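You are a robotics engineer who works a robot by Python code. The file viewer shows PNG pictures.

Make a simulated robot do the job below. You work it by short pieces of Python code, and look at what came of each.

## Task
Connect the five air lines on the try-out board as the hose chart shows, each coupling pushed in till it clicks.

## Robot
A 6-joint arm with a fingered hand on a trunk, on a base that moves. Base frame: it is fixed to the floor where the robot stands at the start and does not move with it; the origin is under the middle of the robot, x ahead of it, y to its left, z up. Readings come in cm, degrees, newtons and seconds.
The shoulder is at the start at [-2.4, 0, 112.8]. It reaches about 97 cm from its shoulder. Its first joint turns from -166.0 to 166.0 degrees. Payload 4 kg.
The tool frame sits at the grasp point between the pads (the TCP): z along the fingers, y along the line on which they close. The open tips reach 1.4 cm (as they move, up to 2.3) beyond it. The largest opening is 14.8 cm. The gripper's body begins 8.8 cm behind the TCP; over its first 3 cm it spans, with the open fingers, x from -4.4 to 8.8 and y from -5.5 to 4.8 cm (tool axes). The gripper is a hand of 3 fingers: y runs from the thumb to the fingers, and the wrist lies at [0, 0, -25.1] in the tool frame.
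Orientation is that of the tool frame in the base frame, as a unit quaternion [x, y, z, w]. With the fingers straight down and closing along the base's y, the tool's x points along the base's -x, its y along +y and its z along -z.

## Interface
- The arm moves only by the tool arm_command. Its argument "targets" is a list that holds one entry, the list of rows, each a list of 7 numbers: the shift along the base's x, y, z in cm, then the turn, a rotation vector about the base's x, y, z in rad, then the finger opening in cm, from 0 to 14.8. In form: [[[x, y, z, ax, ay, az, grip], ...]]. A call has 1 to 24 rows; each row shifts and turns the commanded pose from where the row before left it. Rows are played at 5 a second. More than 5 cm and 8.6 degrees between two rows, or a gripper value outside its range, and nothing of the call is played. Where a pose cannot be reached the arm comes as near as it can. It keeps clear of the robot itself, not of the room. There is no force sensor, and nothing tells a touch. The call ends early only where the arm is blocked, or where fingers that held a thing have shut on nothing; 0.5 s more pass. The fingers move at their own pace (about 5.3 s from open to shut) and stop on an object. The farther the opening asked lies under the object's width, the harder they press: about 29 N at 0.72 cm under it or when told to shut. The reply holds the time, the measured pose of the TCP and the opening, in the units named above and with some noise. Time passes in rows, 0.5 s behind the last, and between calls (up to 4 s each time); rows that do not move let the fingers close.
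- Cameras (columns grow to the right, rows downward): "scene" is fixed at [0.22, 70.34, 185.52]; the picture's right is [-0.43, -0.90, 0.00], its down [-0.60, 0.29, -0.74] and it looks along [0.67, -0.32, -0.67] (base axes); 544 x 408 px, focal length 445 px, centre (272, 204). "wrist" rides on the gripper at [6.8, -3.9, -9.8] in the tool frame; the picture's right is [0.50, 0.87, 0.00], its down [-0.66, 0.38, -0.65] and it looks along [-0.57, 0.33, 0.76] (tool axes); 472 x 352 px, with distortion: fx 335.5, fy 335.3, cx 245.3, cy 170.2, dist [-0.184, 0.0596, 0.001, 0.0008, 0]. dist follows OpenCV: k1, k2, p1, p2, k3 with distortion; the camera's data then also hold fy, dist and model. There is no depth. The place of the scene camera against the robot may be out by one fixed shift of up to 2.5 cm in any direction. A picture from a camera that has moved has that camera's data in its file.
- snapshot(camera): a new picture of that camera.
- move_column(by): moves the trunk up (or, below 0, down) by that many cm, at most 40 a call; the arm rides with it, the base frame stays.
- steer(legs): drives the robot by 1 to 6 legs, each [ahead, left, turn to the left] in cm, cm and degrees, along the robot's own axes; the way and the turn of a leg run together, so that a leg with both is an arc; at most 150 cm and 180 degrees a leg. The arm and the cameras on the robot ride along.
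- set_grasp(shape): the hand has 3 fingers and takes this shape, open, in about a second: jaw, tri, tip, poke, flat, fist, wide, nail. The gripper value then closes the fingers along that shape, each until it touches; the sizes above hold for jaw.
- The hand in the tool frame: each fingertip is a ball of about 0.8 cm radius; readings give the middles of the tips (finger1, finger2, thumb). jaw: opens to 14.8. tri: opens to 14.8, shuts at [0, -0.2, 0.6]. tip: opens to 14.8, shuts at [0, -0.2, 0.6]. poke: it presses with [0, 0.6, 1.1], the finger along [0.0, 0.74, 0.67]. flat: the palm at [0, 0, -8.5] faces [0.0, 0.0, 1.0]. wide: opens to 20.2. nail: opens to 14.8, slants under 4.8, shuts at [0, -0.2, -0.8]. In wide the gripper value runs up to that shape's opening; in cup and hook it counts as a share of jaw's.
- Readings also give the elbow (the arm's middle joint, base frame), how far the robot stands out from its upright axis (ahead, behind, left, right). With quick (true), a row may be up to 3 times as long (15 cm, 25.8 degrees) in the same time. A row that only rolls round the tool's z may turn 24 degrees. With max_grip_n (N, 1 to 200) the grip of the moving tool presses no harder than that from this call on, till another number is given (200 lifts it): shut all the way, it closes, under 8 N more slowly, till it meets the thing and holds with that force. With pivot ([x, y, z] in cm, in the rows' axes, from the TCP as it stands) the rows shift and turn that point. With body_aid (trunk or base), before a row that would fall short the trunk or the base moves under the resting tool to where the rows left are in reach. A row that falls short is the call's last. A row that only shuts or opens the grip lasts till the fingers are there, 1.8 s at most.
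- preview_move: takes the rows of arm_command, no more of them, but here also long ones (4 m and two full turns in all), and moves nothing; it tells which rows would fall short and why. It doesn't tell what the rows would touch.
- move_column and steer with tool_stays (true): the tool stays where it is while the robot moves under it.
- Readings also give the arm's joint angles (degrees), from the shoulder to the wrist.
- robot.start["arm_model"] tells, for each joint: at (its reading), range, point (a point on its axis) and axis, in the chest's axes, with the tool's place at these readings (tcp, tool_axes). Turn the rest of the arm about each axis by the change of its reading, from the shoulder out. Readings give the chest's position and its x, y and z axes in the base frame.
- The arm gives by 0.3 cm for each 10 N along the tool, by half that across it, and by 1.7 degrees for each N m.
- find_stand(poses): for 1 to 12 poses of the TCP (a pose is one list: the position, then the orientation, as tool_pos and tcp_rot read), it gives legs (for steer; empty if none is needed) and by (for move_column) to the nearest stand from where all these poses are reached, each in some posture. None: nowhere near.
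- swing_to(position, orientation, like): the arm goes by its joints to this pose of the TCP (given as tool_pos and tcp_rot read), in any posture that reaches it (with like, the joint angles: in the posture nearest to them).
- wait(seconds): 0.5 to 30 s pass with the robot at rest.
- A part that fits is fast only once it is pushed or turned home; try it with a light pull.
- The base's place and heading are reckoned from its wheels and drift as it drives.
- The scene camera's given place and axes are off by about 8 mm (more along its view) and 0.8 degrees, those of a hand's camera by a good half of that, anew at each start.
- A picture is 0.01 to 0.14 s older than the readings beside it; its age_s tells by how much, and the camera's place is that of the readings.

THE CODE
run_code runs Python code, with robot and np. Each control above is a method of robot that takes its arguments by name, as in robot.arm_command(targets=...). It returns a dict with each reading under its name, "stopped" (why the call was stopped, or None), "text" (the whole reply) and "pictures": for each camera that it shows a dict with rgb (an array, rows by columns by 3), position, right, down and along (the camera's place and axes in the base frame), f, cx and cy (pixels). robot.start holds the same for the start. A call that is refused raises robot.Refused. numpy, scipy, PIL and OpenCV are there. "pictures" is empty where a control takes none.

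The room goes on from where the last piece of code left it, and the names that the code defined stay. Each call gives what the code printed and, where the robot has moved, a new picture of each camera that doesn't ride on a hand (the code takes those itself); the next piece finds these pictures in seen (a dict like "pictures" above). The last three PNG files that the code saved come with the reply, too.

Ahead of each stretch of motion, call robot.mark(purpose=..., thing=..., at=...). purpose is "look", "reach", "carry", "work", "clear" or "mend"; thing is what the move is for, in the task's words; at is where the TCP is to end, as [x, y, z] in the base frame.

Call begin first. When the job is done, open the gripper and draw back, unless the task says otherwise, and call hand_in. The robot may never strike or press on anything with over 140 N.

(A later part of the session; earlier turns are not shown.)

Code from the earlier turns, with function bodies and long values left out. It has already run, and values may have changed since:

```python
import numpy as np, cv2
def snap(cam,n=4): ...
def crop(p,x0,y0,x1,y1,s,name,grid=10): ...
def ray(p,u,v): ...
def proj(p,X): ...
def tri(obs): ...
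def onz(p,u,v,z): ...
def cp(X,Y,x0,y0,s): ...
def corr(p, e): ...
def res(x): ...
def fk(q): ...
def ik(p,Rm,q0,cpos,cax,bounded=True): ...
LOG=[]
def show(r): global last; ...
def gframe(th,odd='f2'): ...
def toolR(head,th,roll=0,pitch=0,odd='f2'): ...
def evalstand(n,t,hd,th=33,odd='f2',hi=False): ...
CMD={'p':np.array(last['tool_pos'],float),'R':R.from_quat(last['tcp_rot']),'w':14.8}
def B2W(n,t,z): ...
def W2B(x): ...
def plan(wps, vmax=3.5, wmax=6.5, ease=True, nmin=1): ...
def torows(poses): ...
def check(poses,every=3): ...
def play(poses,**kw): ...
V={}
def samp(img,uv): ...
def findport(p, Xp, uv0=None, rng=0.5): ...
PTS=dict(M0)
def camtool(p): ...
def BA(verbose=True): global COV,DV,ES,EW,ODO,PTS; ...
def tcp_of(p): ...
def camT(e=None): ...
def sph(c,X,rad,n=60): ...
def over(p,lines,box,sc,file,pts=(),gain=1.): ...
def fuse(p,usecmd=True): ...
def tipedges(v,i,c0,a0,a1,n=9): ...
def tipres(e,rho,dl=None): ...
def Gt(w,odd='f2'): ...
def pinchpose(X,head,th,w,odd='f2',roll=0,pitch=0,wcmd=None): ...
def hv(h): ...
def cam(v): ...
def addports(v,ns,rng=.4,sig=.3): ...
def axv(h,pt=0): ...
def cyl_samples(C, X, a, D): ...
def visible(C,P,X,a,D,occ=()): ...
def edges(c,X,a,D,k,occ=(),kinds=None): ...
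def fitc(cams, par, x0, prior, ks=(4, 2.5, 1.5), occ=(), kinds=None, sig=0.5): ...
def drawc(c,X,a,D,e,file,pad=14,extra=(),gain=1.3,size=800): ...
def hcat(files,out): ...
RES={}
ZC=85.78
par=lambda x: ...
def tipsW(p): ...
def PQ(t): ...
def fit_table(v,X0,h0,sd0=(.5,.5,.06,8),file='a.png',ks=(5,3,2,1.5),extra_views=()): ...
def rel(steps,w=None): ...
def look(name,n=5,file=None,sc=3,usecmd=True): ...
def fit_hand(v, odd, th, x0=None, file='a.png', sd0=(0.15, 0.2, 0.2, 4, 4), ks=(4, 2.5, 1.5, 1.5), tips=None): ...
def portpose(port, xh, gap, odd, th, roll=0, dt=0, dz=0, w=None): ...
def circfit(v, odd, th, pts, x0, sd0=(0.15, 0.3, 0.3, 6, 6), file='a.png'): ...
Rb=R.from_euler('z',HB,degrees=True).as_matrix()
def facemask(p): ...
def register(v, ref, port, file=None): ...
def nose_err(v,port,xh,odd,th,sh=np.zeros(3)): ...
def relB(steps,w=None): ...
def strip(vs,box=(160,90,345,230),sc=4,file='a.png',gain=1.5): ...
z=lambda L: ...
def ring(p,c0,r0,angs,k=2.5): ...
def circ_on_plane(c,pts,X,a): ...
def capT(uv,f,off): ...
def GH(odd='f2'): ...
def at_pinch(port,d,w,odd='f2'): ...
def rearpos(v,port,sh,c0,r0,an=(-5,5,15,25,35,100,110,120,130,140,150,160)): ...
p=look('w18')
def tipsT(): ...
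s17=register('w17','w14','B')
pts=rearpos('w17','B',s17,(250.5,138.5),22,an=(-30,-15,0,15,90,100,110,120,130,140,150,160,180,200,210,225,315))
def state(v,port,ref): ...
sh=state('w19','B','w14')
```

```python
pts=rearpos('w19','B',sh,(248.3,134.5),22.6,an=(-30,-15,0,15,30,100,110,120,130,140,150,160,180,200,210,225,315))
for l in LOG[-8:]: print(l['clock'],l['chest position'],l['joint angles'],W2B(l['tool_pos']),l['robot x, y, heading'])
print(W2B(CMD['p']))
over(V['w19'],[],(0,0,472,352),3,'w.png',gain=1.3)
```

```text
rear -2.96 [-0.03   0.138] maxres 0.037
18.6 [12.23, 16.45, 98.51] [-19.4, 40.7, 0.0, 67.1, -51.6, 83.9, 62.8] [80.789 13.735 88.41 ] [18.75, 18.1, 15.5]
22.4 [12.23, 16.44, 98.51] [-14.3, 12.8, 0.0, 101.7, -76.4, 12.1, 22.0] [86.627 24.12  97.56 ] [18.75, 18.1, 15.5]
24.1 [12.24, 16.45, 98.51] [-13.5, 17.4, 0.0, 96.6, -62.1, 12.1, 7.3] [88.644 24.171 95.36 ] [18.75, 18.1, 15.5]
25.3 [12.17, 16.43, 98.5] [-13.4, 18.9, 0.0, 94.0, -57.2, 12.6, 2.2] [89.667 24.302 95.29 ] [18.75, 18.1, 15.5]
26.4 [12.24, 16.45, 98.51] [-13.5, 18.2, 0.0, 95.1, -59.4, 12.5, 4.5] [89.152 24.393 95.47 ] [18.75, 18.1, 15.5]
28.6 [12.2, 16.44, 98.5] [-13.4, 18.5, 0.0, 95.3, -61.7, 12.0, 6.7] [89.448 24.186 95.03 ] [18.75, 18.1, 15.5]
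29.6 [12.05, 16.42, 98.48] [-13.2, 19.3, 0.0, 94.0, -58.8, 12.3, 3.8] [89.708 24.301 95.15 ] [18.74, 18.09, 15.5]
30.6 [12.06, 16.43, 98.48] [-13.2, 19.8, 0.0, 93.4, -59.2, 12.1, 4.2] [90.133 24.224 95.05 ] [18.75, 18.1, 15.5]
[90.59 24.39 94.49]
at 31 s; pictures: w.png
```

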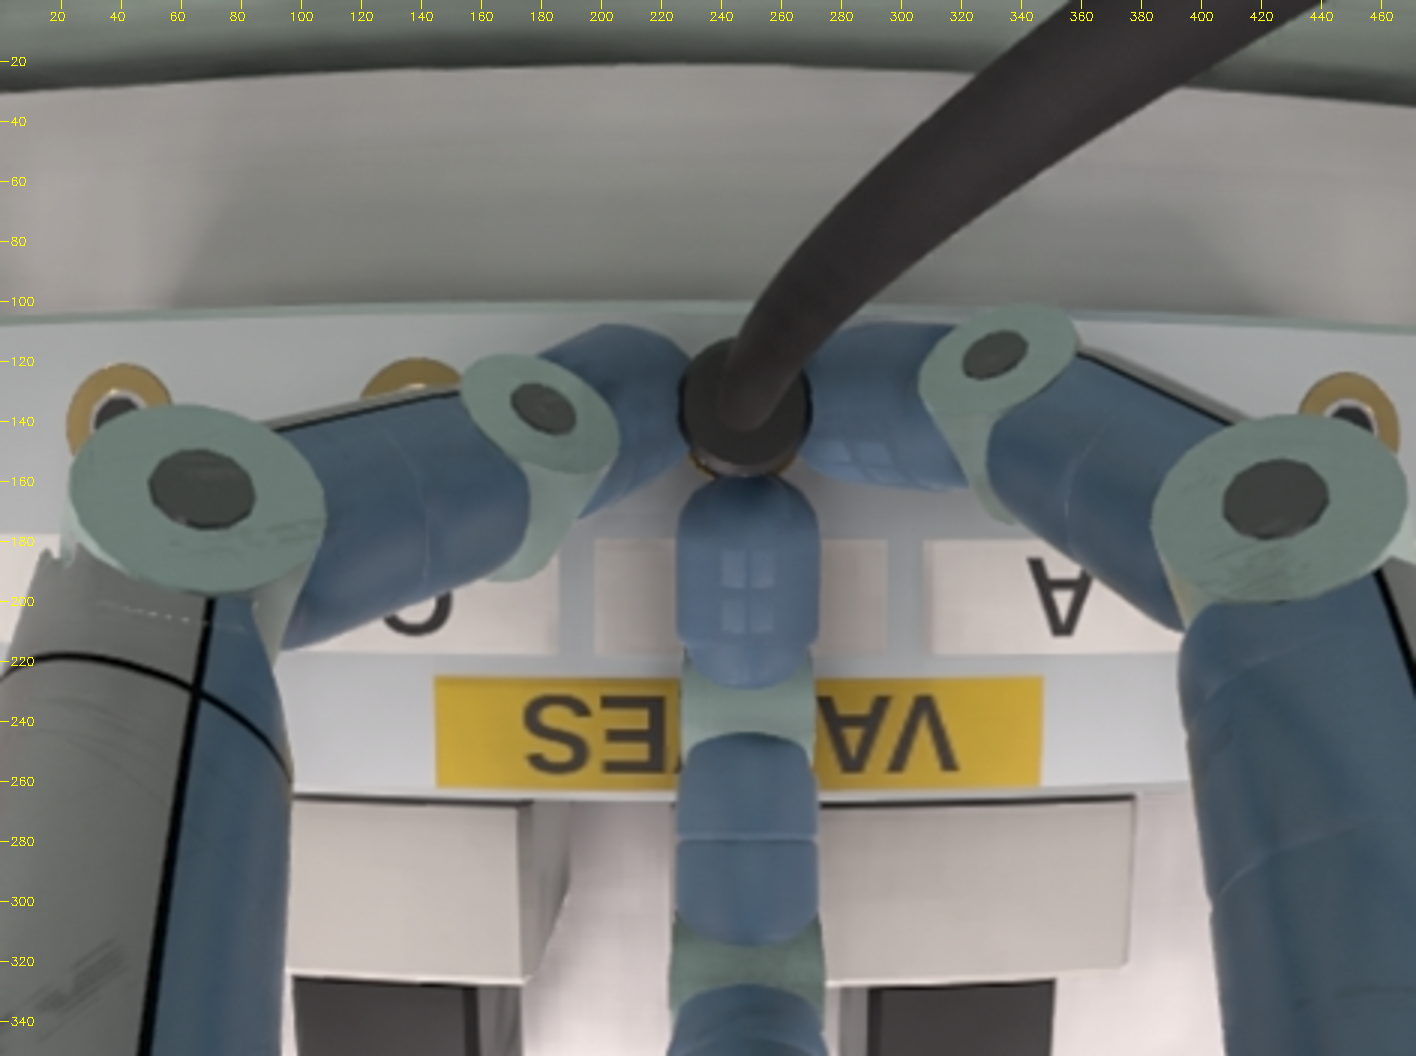

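```python
def load(): return round(float((np.array([12.235,16.448,98.51])-last['chest position'])@Rb[:,0]),3)
def state(v,port,ref):
    p=look(v);sh=register(v,ref,port);tcp=W2B(p['P']-PTS[port])-sh
    print('tcp-port',tcp,'actual-cmd',W2B(p['P']-CMD['p'])-sh,'load',load(),'\ntips',(W2B(p['P']+p['Q'].apply(tipsT())-PTS[port])-sh).round(2).tolist());return sh
print(W2B(V['w19']['P']-PTS['B'])-sh)
play(relB([[.12,0,.05],[.13,0,0]]));sh=state('w20','B','w14')
AN=(-30,-15,0,15,30,100,110,120,130,140,150,160,180,200,210,225,315)
pts=rearpos('w20','B',sh,(248.3,134.5),22.6,an=AN);strip(['w19','w20'])
```

```text
[-2.029  0.057  0.902]
stopped None | t 31.2 pos [80.39, 47.53, 95.07] rot [0.104, 0.902, 0.166, 0.384] w 2.03 
 tips [[1.3, 0.58, 0.38], [-0.82, 0.5, 0.17], [0.01, -1.49, 0.4]] q [-13.2, 19.9, 0.0, 93.1, -58.7, 12.2, 3.6]
 err(board) [-0.65 -0.15  0.53] [-0.05 -0.72 -0.06]
face shift [ 0.304 -0.021 -0.247] corr 0.93 n 22786
tcp-port [-1.974  0.069  0.908] actual-cmd [-0.642 -0.024  0.544] load 0.227 
tips [[-2.39, 1.07, 0.06], [-1.37, -0.05, 1.57], [-2.24, -1.36, 0.17]]
rear -2.79 [-0.012  0.099] maxres 0.06
at 31 s; pictures: scene, a.png
```

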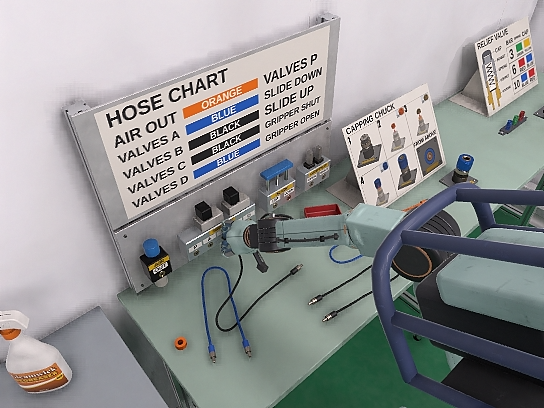

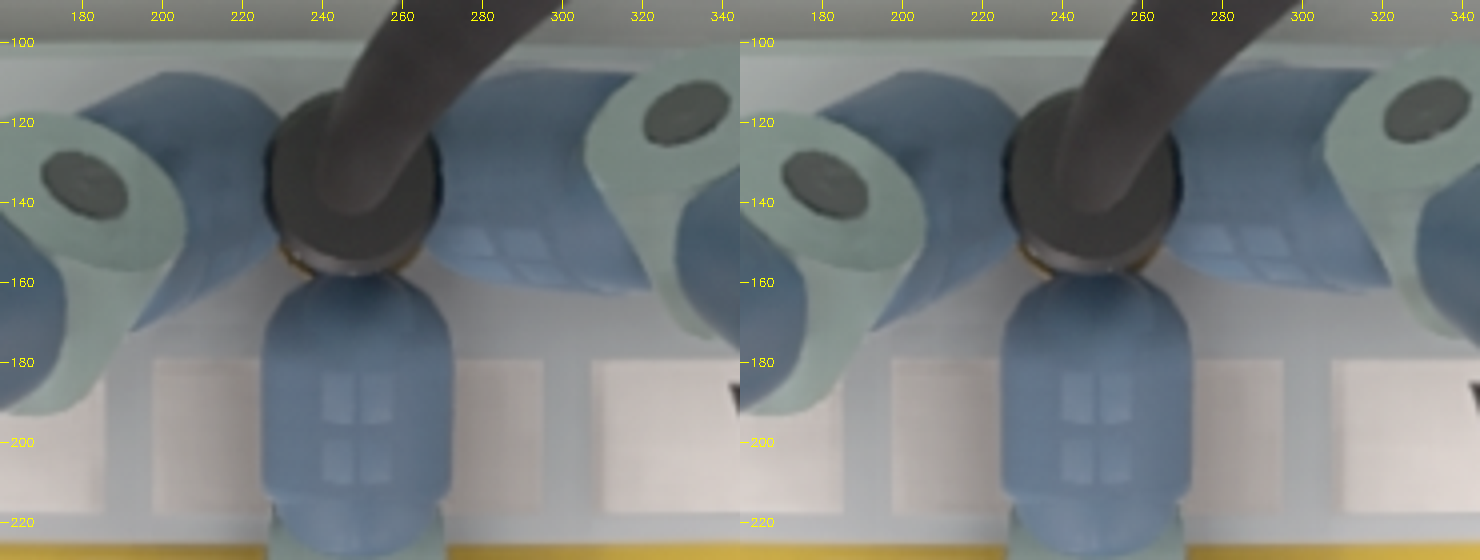

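```python
play(relB([[-.4,0,.28],[-.4,0,.22],[-.35,0,.1]]));sh=state('w21','B','w14')
pts=rearpos('w21','B',sh,(249,137),22.2,an=AN);strip(['w20','w21'])
```

```text
stopped None | t 32.3 pos [80.06, 47.49, 95.18] rot [0.103, 0.903, 0.166, 0.383] w 1.92 
 tips [[1.24, 0.81, 0.38], [-1.04, 0.48, 0.43], [0.01, -1.49, 0.4]] q [-13.3, 19.0, 0.0, 94.3, -60.0, 12.1, 4.9]
 err(board) [ 0.17 -0.1   0.04] [-0.06 -0.58  0.07]
face shift [-0.168  0.002  0.044] corr 0.92 n 23130
tcp-port [-2.227  0.054  0.95 ] actual-cmd [ 0.255 -0.038 -0.013] load -0.171 
tips [[-2.49, 1.23, 0.31], [-1.32, -0.14, 1.62], [-2.57, -1.34, 0.21]]
rear -2.76 [0.051 0.245] maxres 0.061
at 32 s; pictures: scene, a.png
```

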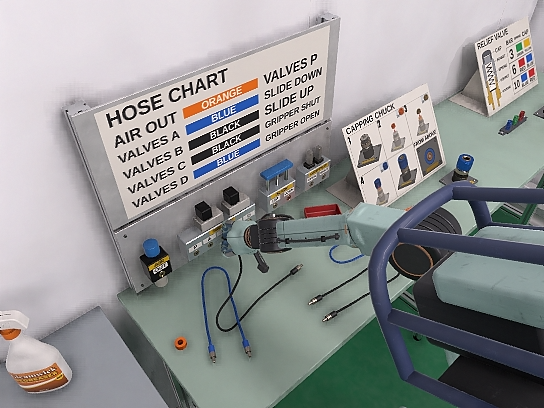

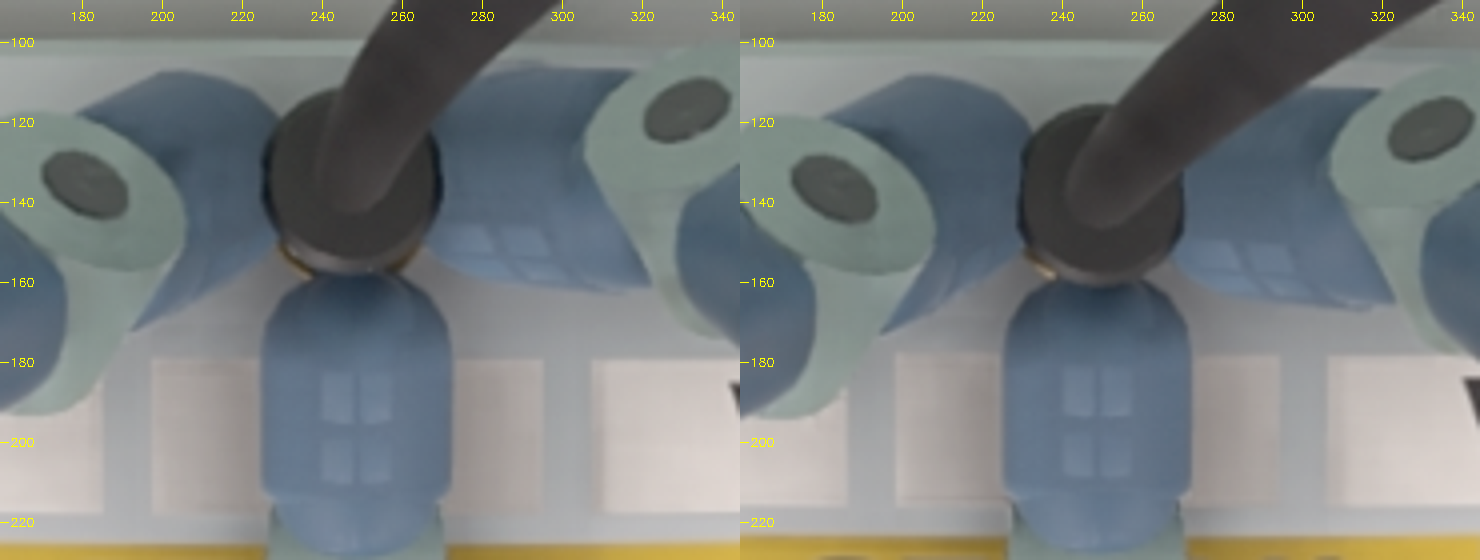

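```python
def Rm_(): return CMD['R'].as_matrix()
robot.mark(purpose='clear',thing='black air line, coupling in VALVES B',at=[float(v) for v in CMD['p']+Rb@[-2.6,0,1.5]])
XN=RES['k1N2'][:3].copy();hN=RES['k1N2'][3]
def release_rows(): return [relB([d_],w_)[0] for d_,w_ in[([0,0,-.1],1.9),([-.35,0,-.1],2.35),([-1.1,0,.3],2.85),([-2.6,0,1.5],3.3)]]
def chain(first,wps,**kw):
    sv=dict(CMD);CMD['p'],CMD['R'],CMD['w']=first[-1]
    try: return first+plan(wps,**kw)
    finally: CMD.update(sv)
rr=release_rows();play(rr)
robot.mark(purpose='reach',thing='black air line, second coupling',at=[float(v) for v in XN+[0,0,1]])
path=plan([pinchpose(B2W(80,20,96),-10,48,3.8),pinchpose(XN-hv(hN)*.8+[0,0,2.6],hN,48,4.0)]);check(path,2)
play(path);p=look('w22',file='w.png')
```

```text
stopped None | t 33.7 pos [77.28, 46.73, 96.62] rot [0.103, 0.904, 0.165, 0.381] w 3.23 
 tips [[1.97, 1.19, 0.47], [-1.95, 1.25, 0.61], [-0.03, -2.46, 0.61]] q [-14.1, 14.3, 0.0, 99.4, -61.8, 12.8, 7.2]
 err(board) [-0.11 -0.09 -0.02] [-0.09 -0.3   0.08]
1 tcp [84.3 22.6 97.2] cam [71.9 24.4 97.8] wr [ 65.7  25.2 113.8] q [-17.  11. 103. -70.  22.  23.] e 0.0 dq 10
3 tcp [81.2 20.5 97.4] cam [69.5 24.9 98.1] wr [ 63.7  27.1 114.1] q [-20.   9. 106. -72.  33.  35.] e 0.0 dq 6
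5 tcp [79.4 18.8 97.2] cam [68.9 25.7 98. ] wr [ 63.8  29.  114. ] q [-22.  11. 104. -69.  45.  42.] e 0.0 dq 6
7 tcp [77.8 17.2 96.2] cam [69.1 26.3 97. ] wr [ 64.8  30.6 113. ] q [-23.  14. 102. -66.  55.  49.] e 0.0 dq 5
9 tcp [76.6 15.9 94.5] cam [70.  26.6 95.2] wr [ 66.8  31.8 111.3] q [-24.  18.  98. -62.  63.  56.] e 0.0 dq 4
11 tcp [75.8 14.7 92. ] cam [71.7 26.6 92.8] wr [ 69.7  32.4 108.8] q [-23.  24.  92. -57.  71.  62.] e 0.0 dq 4
13 tcp [75.6 14.1 89.8] cam [73.6 26.4 90.5] wr [ 72.5  32.5 106.6] q [-21.  29.  87. -53.  76.  67.] e 0.0 dq 2
stopped None | t 37.0 pos [68.85, 33.8, 89.75] rot [0.674, 0.618, -0.121, 0.387] w 4.12 
 tips [[2.36, 1.31, 0.58], [-2.37, 1.38, 0.63], [-0.07, -2.79, 0.66]] q [-21.6, 28.6, 0.0, 87.2, -53.3, 75.5, 66.8]
 err(board) [-0.22  0.01 -0.07] [ 0.19 -0.06 -0.05]
at 37 s; pictures: scene, w.png
```

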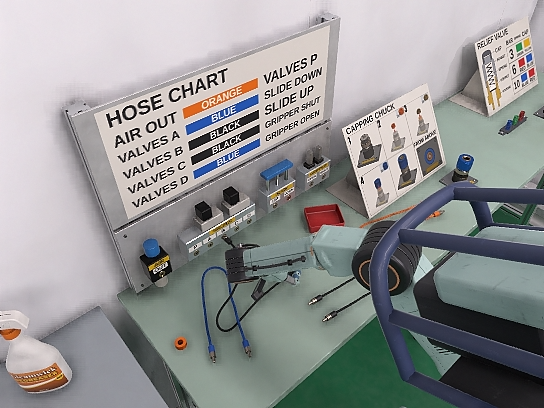

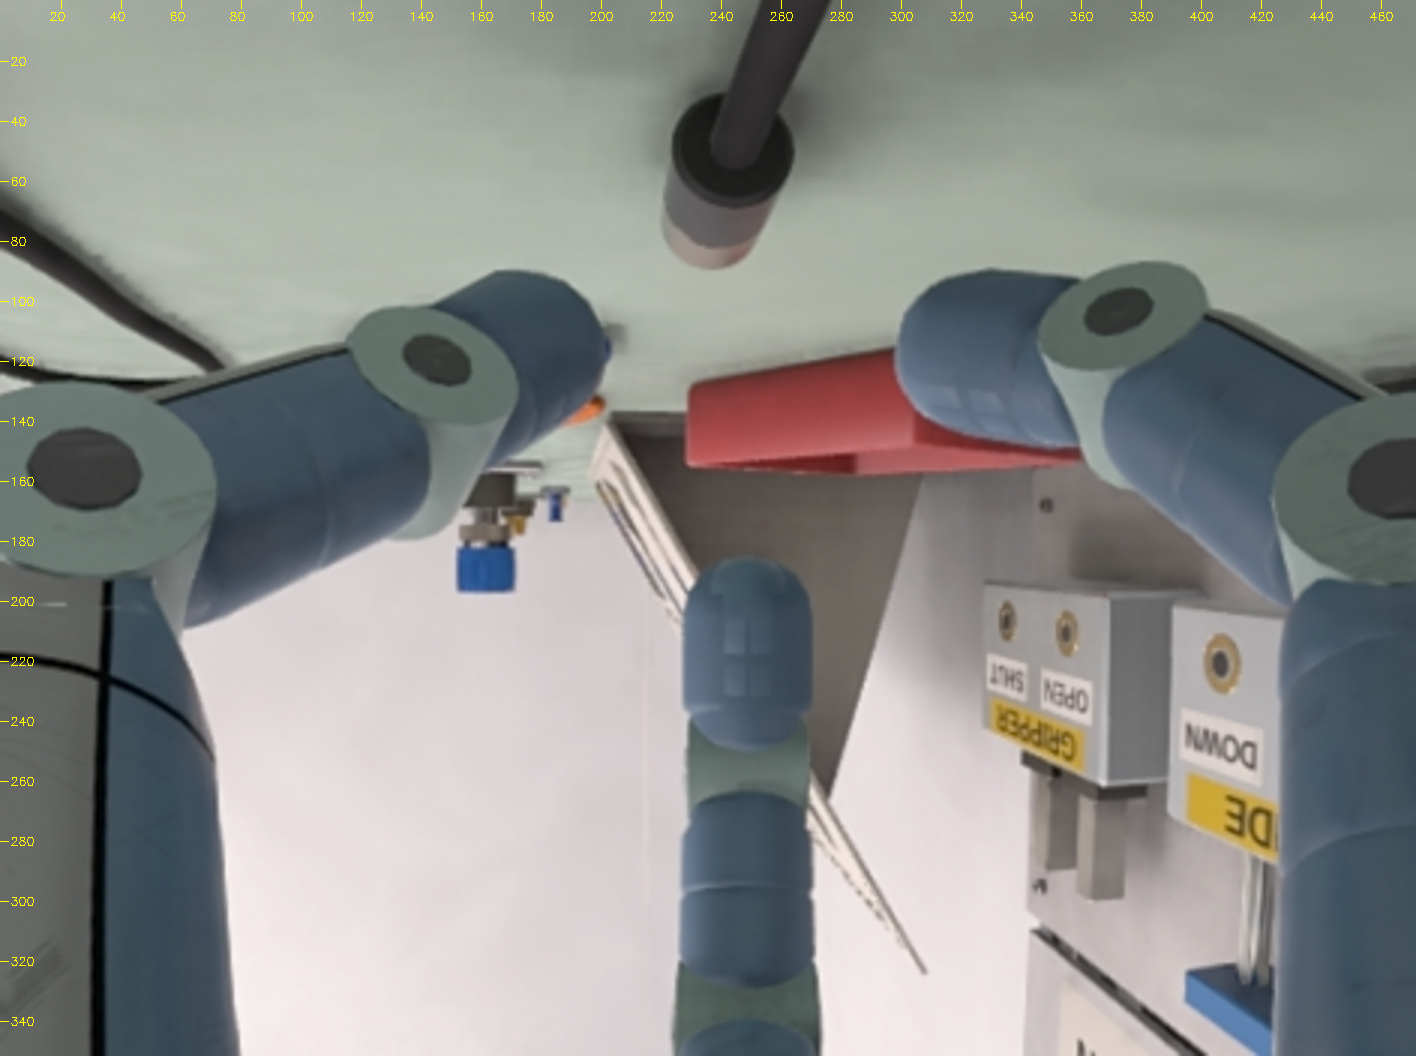

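```python
addports('w22',['DOWN','OPEN','SHUT']);BA(False)
x=fit_table('w22',onz(cam('w22'),*cp(733,151,0,0,3),ZC),-71)
TH=50;SP=.55
def grasp(x,th,odd='f2',dz=-.25,force=7,sp=None):
    hc=x[3];G=x[:3]+hv(hc)*(SP if sp is None else sp);G[2]=ZC+dz
    path=plan([pinchpose(G+[0,0,1.2],hc,th,3.5,odd),pinchpose(G+[0,0,.25],hc,th,2.8,odd,wcmd=3.0)],vmax=1.3,wmax=5)
    path+=[PQ(pinchpose(G+[0,0,d_],hc,th,w,odd,wcmd=wc)) for d_,w,wc in[(.08,2.4,2.6),(0,2.05,2.1),(0,1.9,1.2),(0,1.9,1.2),(0,1.9,1.2)]]
    check(path[:-4],9);play(path,max_grip_n=force)
```

```text
DOWN [-0.3 -0.1] 0.18 | OPEN [-0.4 -0.1] 0.25 | SHUT [-0.3 -0.2] 0.2 | 
s0 0.2; w0 0.19; w1 0.09; w13 0.04; w2 0.1; w22 0.04; w3 0.11; w4 0.08; w5 0.09; w6 0.07; w9 0.08; 
cost 28.25893284955723 264 EW [-0.134 -0.093  0.896] [-0.059 -0.038 -0.281] sd [0.03  0.029 0.036] [0.064 0.081 0.063] odo [-0.065 -0.183 -0.007]
board heading 15.546921341747742
coupling [75.354 13.941 85.787] heading -71.7 sd [0.023 0.05  0.017 0.233] rms 0.6 n 54
at 37 s; pictures: a.png
```

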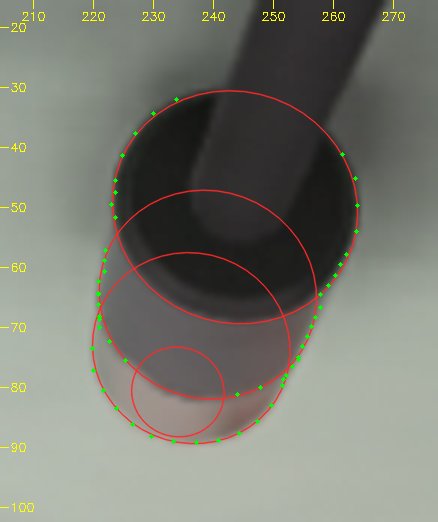

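```python
grasp(x,TH);p=look('w23',usecmd=False);print(W2B(p['P']+p['Q'].apply(tipsT())),load());strip(['w11','w23'])
```

```text
4 tcp [75.4 13.2 86.8] cam [74.8 25.7 87.1] wr [ 74.5  32.4 102.9] q [-20.  34.  83. -52.  79.  72.] e 0.0 dq 0
stopped None | t 39.3 pos [68.86, 32.89, 86.77] rot [0.702, 0.573, -0.15, 0.395] w 2.34 
 tips [[1.19, 0.88, 0.37], [-0.81, 0.42, 0.08], [-0.08, -1.56, 0.26]] q [-20.6, 34.1, 0.0, 83.7, -52.3, 78.9, 71.8]
 err(board) [-0.23 -0.06  0.18] [0.   0.01 0.11]
[[76.272 13.229 86.132]
 [75.113 12.408 87.533]
 [73.675 13.215 86.132]] 0.038
at 39 s; pictures: scene, a.png
```

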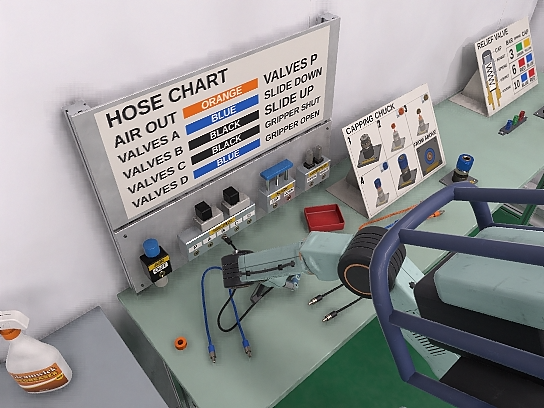

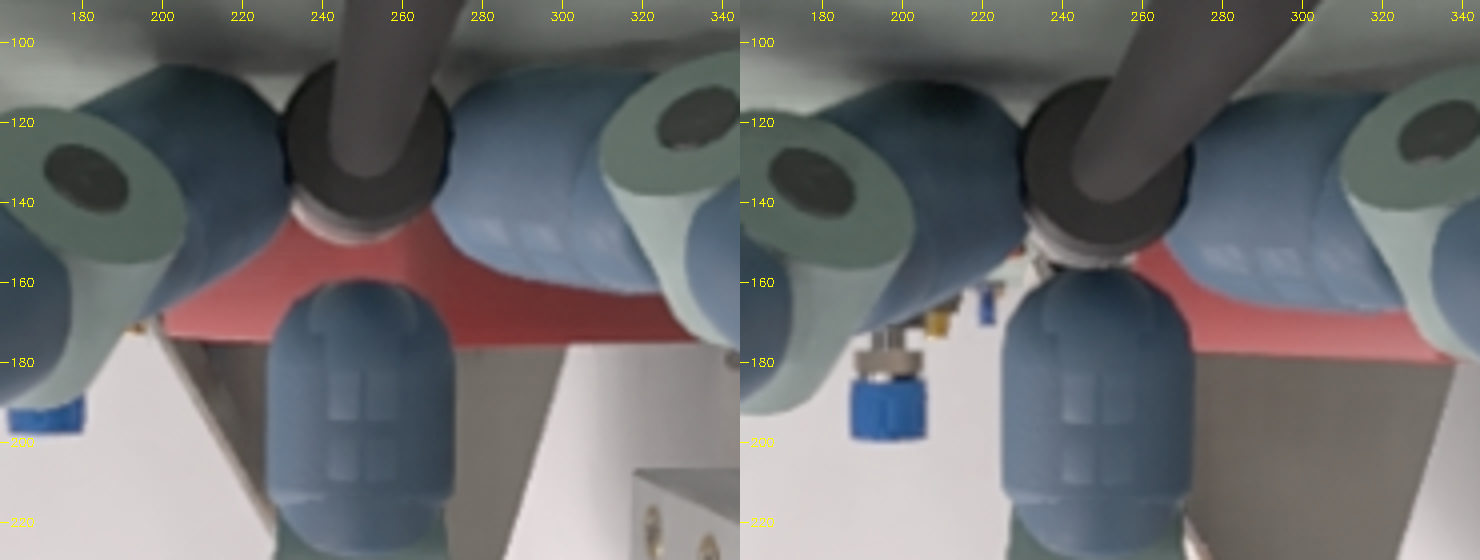

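```python
def xnom(th,odd='f2'): return np.r_[GH(odd)@gframe(th,odd)+[-SP,0,-.12],0,0]
xh=xnom(TH);print(xh)
lift=rel([[0,0,.4],[0,0,.8],[0,0,1.2]])
path=chain(lift,[pinchpose(B2W(76.5,12,92.5),-48,TH,1.6,wcmd=1.2,pitch=6),pinchpose(B2W(82.5,6.5,96.3),8,TH,1.6,wcmd=1.2,pitch=13),portpose('UP',xh,2.0,'f2',TH,dz=2.0)],vmax=2.5,wmax=6);check(path,1)
```

```text
[-0.649 -0.    -1.016  0.     0.   ]
0 tcp [75.4 13.3 87. ] cam [74.8 25.8 87.3] wr [ 74.5  32.5 103.1] q [-20.  34.  83. -52.  79.  71.] e 0.0 dq 1
1 tcp [75.4 13.3 87.8] cam [74.8 25.8 88.1] wr [ 74.5  32.5 103.9] q [-21.  34.  83. -52.  80.  71.] e 0.0 dq 1
2 tcp [75.4 13.3 89. ] cam [74.8 25.8 89.3] wr [ 74.5  32.5 105.1] q [-21.  33.  82. -52.  81.  70.] e 0.0 dq 1
3 tcp [75.5 13.1 89.6] cam [74.3 25.6 90.1] wr [ 73.6  32.1 106. ] q [-21.  31.  84. -53.  79.  68.] e 0.0 dq 2
4 tcp [75.7 12.8 90.9] cam [73.3 25.1 91.7] wr [ 72.1  31.1 107.8] q [-20.  27.  88. -54.  74.  64.] e 0.0 dq 5
5 tcp [76.  12.5 92.1] cam [72.3 24.4 93.2] wr [ 70.7  29.8 109.4] q [-20.  23.  92. -55.  69.  60.] e 0.0 dq 5
6 tcp [76.4 12.1 93.1] cam [71.5 23.6 94.5] wr [ 69.5  28.4 110.9] q [-19.  20.  95. -56.  64.  55.] e 0.0 dq 5
7 tcp [76.7 11.7 93.8] cam [70.7 22.6 95.4] wr [ 68.4  26.9 111.9] q [-17.  17.  98. -57.  59.  51.] e 0.0 dq 5
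8 tcp [77.2 11.2 94.4] cam [70.1 21.4 96.2] wr [ 67.5  25.3 112.7] q [-16.  15. 100. -58.  54.  46.] e 0.0 dq 5
9 tcp [77.6 10.6 94.9] cam [69.6 20.  96.9] wr [ 66.8  23.5 113.5] q [-14.  12. 102. -58.  49.  40.] e 0.0 dq 6
10 tcp [78.2 10.  95.5] cam [69.2 18.5 97.6] wr [ 66.2  21.6 114.3] q [-12.  10. 103. -57.  44.  33.] e 0.0 dq 7
11 tcp [78.8  9.4 96. ] cam [69.  16.9 98.3] wr [ 65.9  19.5 115. ] q [ -9.   9. 104. -55.  38.  25.] e 0.0 dq 8
12 tcp [79.4  8.7 96.4] cam [68.9 15.2 98.9] wr [ 65.8  17.3 115.7] q [ -6.   8. 104. -50.  33.  14.] e 0.0 dq 10
13 tcp [80.1  8.1 96.8] cam [69.1 13.4 99.4] wr [ 65.9  15.1 116.2] q [ -3.   7. 104. -43.  28.   1.] e 0.0 dq 13
14 tcp [80.9  7.5 97. ] cam [69.4 11.6 99.8] wr [ 66.3  12.9 116.7] q [ -0.   7. 103. -32.  24. -15.] e 0.0 dq 17
15 tcp [81.8  6.9 97.2] cam [ 70.    9.8 100.2] wr [ 66.9  10.6 117.1] q [  3.   8. 101. -17.  23. -36.] e 0.0 dq 20
16 tcp [82.8  6.5 97.3] cam [ 70.7   8.1 100.4] wr [ 67.8   8.4 117.3] q [  5.   9.  99.  -1.  23. -57.] e 0.0 dq 21
17 tcp [84.1  6.  97.3] cam [71.8  7.  99.2] wr [ 67.3   7.3 115.8] q [  7.  10. 101.  10.  16. -71.] e 0.0 dq 14
18 tcp [85.9  5.7 97.2] cam [73.4  6.  98.1] wr [ 67.4   6.1 114.2] q [   8.   11.  102.   38.   10. -101.] e 0.0 dq 30
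19 tcp [86.8  5.5 97.2] cam [74.3  5.5 97.5] wr [ 67.6   5.5 113.3] q [   9.   12.  102.   62.    9. -126.] e 0.0 dq 25
at 39 s; pictures: none, as the robot has not moved
```

```python
robot.mark(purpose='carry',thing='black air line, coupling for SLIDE UP',at=[float(v) for v in portpose('UP',xh,0,'f2',TH)[0]])
play(path,max_grip_n=9);p=look('w24',file='w.png');addports('w24',['UP','DOWN']);over(p,[],(205,90,295,175),10,'b.png',gain=1.7)
xa=fit_hand('w24','f2',TH,xh,'a.png')
```

```text
stopped None | t 43.9 pos [82.1, 28.45, 97.31] rot [0.114, 0.899, 0.163, 0.389] w 1.73 
 tips [[1.19, 0.88, 0.37], [-0.69, 0.54, 0.3], [0.03, -1.44, 0.44]] q [9.3, 12.3, 0.0, 101.8, 61.5, 9.3, -125.6]
 err(board) [-0.08 -0.09  0.11] [-0.03  0.08 -0.02]
UP [0.5 1. ] 1.5 | DOWN [0.7 0.8] 0.11 | 
in hand [-0.56   0.091 -1.16  -3.249  3.793] sd [0.072 0.008 0.016 0.34  0.421] rms 0.7 n 25 
 tips [[0.46, 1.27, 0.47], [1.35, 0.03, 1.63], [0.42, -1.32, 0.31]] nose [ 3.424 -0.135 -0.895]
at 45 s; pictures: scene, w.png, b.png, a.png
```

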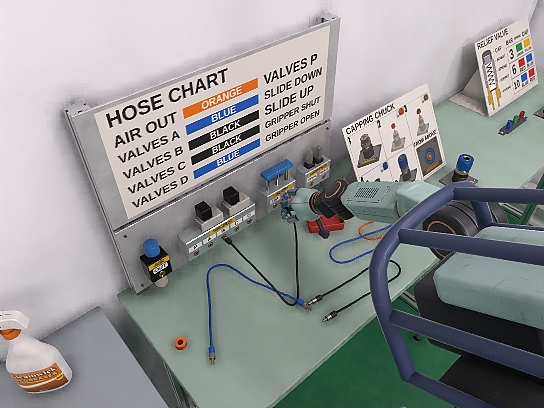

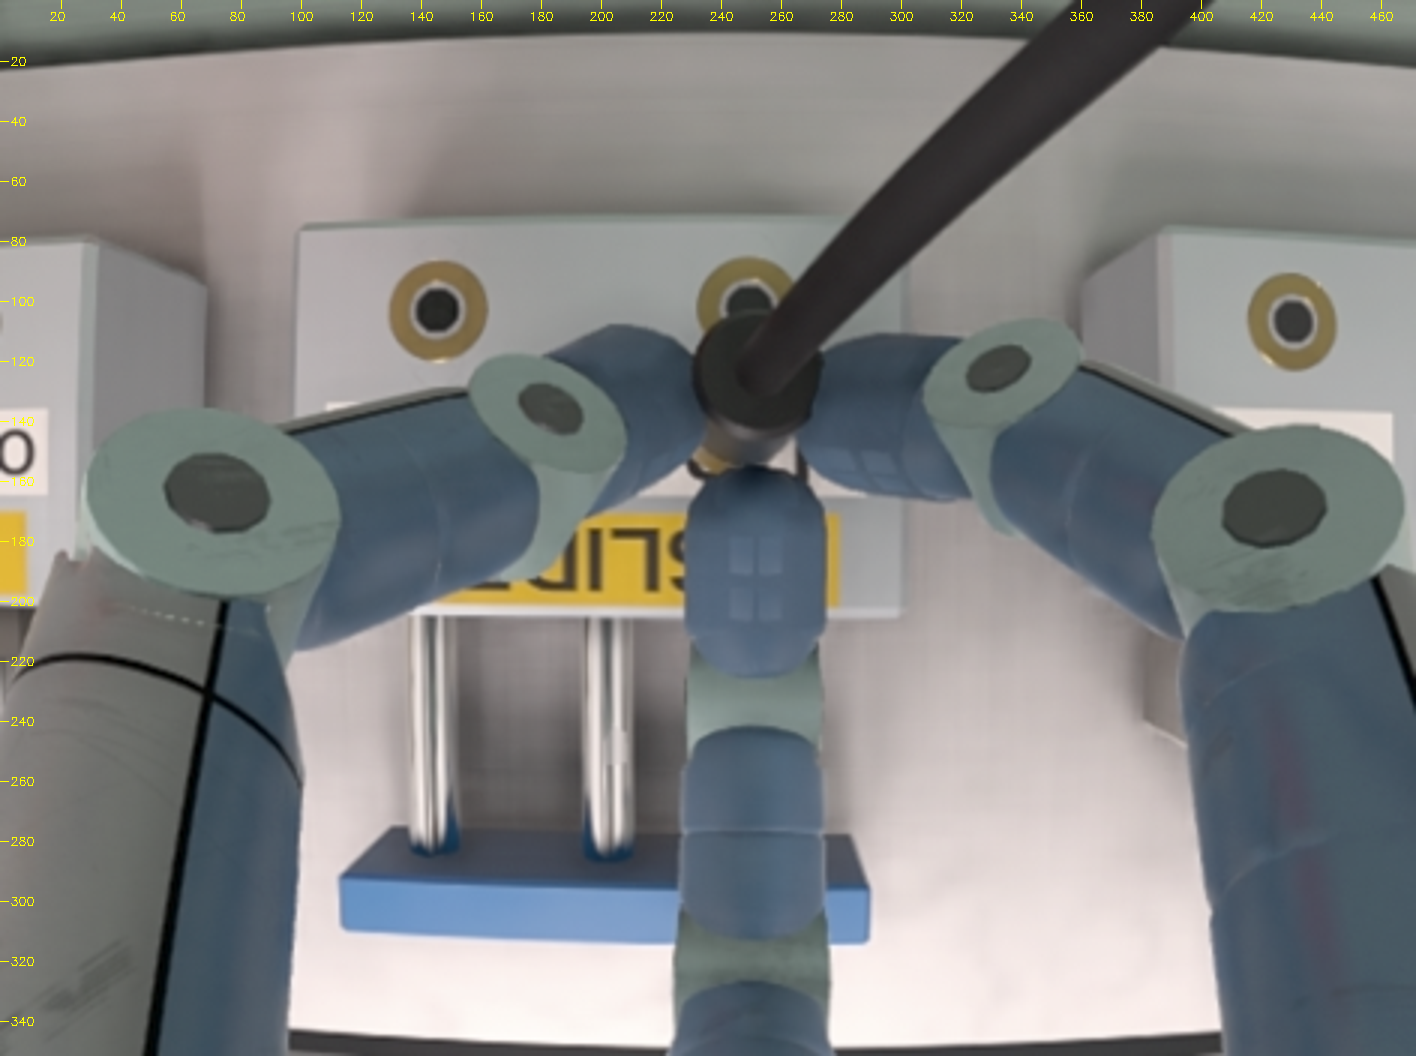

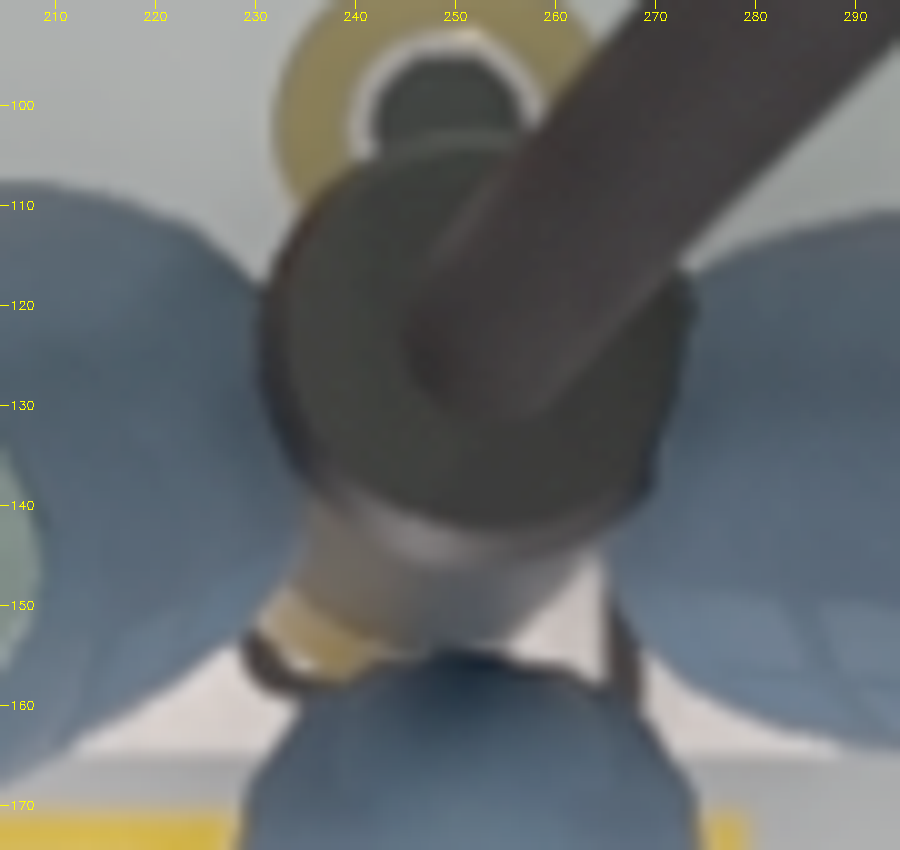

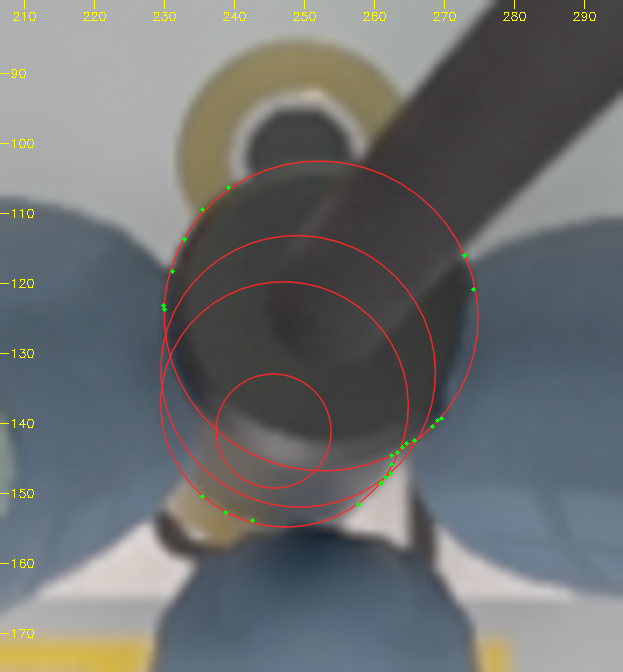

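```python
S=snap('scene',6);crop(S,170,205,360,375,7,'c.png')
z=lambda L:[cp(*u,205,90,10) for u in L]
xh=circfit('w24','f2',TH,{(0,.745):z([(480,132),(420,141),(360,160),(308,202),(270,260),(680,255),(697,305),(655,490),(590,537),(490,568)]),
 (2.83,.735):z([(252,618),(275,652),(315,680)]),(1.62,.745):z([(290,582),(320,615),(370,645),(510,640),(550,610)])},np.r_[xa[:3],-10,8],sd0=(.15,.3,.3,15,15))
```

```text
in hand [-0.551  0.098 -1.173 -5.503  8.429] nose [ 3.387 -0.281 -0.587] res [-0.1 -0.6  0.2  0.2  0.4  0.3  0.   0.2 -0.5  0.5 -0.2  0.5  0.2 -1.2 -0.3  0.6  0.4 -0.8  0.1  0.  -0.   0.3  0. ]
at 45 s; pictures: c.png, a.png
```

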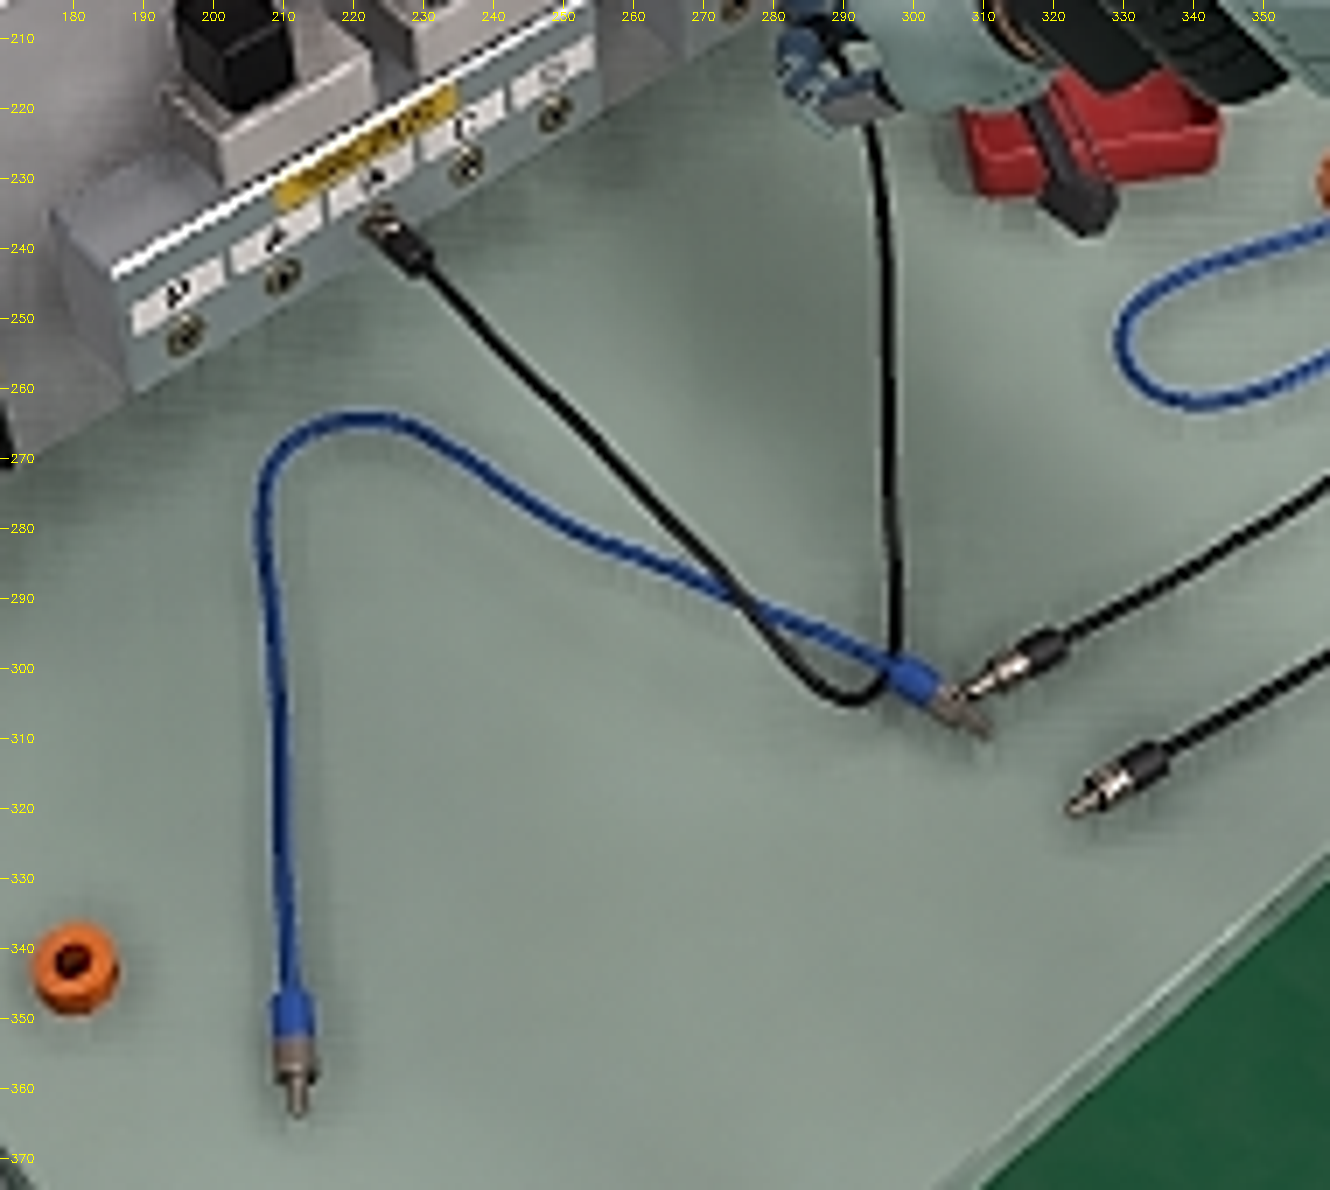

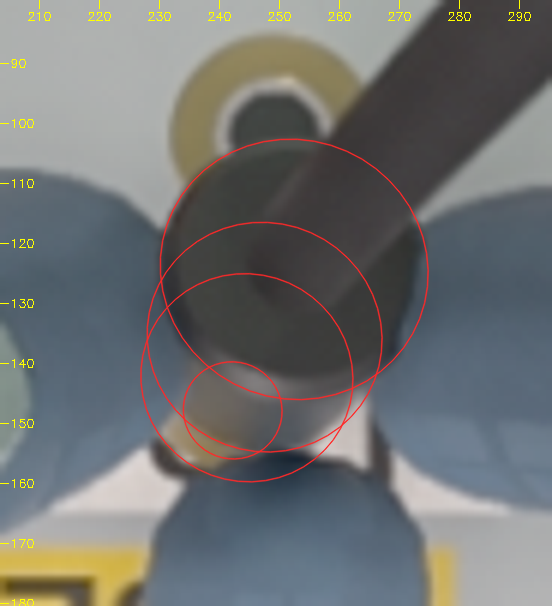

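```python
addports('w24',['D']);BA(False)
xh=circfit('w24','f2',TH,{(0,.745):z([(480,132),(420,141),(360,160),(308,202),(270,260),(680,255),(697,305),(655,490),(590,537),(490,568)]),
 (2.83,.735):z([(252,618),(275,652),(315,680),(505,648)]),(1.62,.745):z([(290,582),(320,615),(370,645),(510,640),(550,610)])},xh,sd0=(.15,.3,.3,15,15))
path=plan([portpose('UP',xh,1.3,'f2',TH,dz=.5),portpose('UP',xh,.45,'f2',TH,dt=.05)],vmax=1.,wmax=3);check(path,1)
play(path);p=look('w25',file='w.png');sh=register('w25','w24','UP');over(p,[],(205,90,295,175),10,'b.png',gain=1.7)
xa=fit_hand('w25','f2',TH,xh,'a.png',ks=(2,1.5));e=nose_err('w25','UP',xh,'f2',TH,sh);e=nose_err('w25','UP',xa,'f2',TH,sh)
```

```text
D [0.4 0.8] 0.11 | 
s0 0.2; w0 0.19; w1 0.09; w13 0.04; w2 0.1; w22 0.04; w24 0.03; w3 0.1; w4 0.08; w5 0.08; w6 0.07; w9 0.08; 
cost 28.72453705385312 268 EW [-0.14  -0.094  0.886] [-0.067 -0.019 -0.282] sd [0.028 0.029 0.033] [0.059 0.07  0.058] odo [-0.081 -0.16  -0.008]
board heading 15.558503789745147
in hand [-0.569  0.098 -1.168 -6.238  7.74 ] nose [ 3.371 -0.332 -0.63 ] res [-0.1 -0.6  0.2  0.3  0.5  0.3  0.   0.  -0.8  0.1 -0.8  0.4  0.7 -1.5 -1.4 -0.2  0.9  1.4  0.3 -0.1  0.   0.  -0.  -0. ]
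0 tcp [86.8  5.5 97. ] cam [74.3  5.3 97.6] wr [ 67.9   5.2 113.5] q [   9.   13.  101.   56.   11. -121.] e 0.0 dq 5
1 tcp [86.9  5.5 96.7] cam [74.4  5.  97.6] wr [ 68.6   4.6 113.8] q [  10.   14.   99.   49.   14. -115.] e 0.0 dq 7
2 tcp [87.2  5.5 96.3] cam [74.7  4.6 97.7] wr [ 69.5   4.1 114.1] q [  11.   15.   97.   44.   17. -111.] e 0.0 dq 5
3 tcp [87.5  5.5 95.9] cam [75.1  4.3 97.7] wr [ 70.4   3.6 114.3] q [  11.   16.   94.   40.   21. -108.] e 0.0 dq 4
4 tcp [88.   5.5 95.5] cam [75.7  4.1 97.5] wr [ 71.2   3.4 114.1] q [  11.   17.   92.   39.   22. -107.] e 0.0 dq 2
5 tcp [88.4  5.5 95.3] cam [76.1  4.2 97.2] wr [ 71.7   3.4 113.8] q [  11.   18.   92.   38.   22. -107.] e 0.0 dq 1
stopped None | t 46.3 pos [83.63, 28.81, 95.34] rot [0.073, 0.929, 0.164, 0.323] w 1.71 
 tips [[1.19, 0.88, 0.37], [-0.74, 0.58, 0.4], [0.03, -1.44, 0.44]] q [10.9, 17.9, 0.0, 92.0, 39.5, 21.7, -107.8]
 err(board) [-0.14 -0.18  0.07] [ 0.13 -0.16 -0.35]
face shift [0.021 0.007 0.057] corr 0.84 n 6146
in hand [-0.489  0.108 -1.197 -8.289  8.877] sd [0.083 0.011 0.02  0.483 0.602] rms 0.67 n 23 
 tips [[0.39, 1.25, 0.51], [1.39, 0.02, 1.65], [0.35, -1.34, 0.34]] nose [ 3.422 -0.462 -0.58 ]
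nose - port (n,t,z) [-0.519 -0.016 -0.017] yaw,pitch [-0.2  0.2]
nose - port (n,t,z) [-0.449 -0.14   0.024] yaw,pitch [-2.2  1.4]
at 47 s; pictures: scene, w.png, b.png, a.png
```

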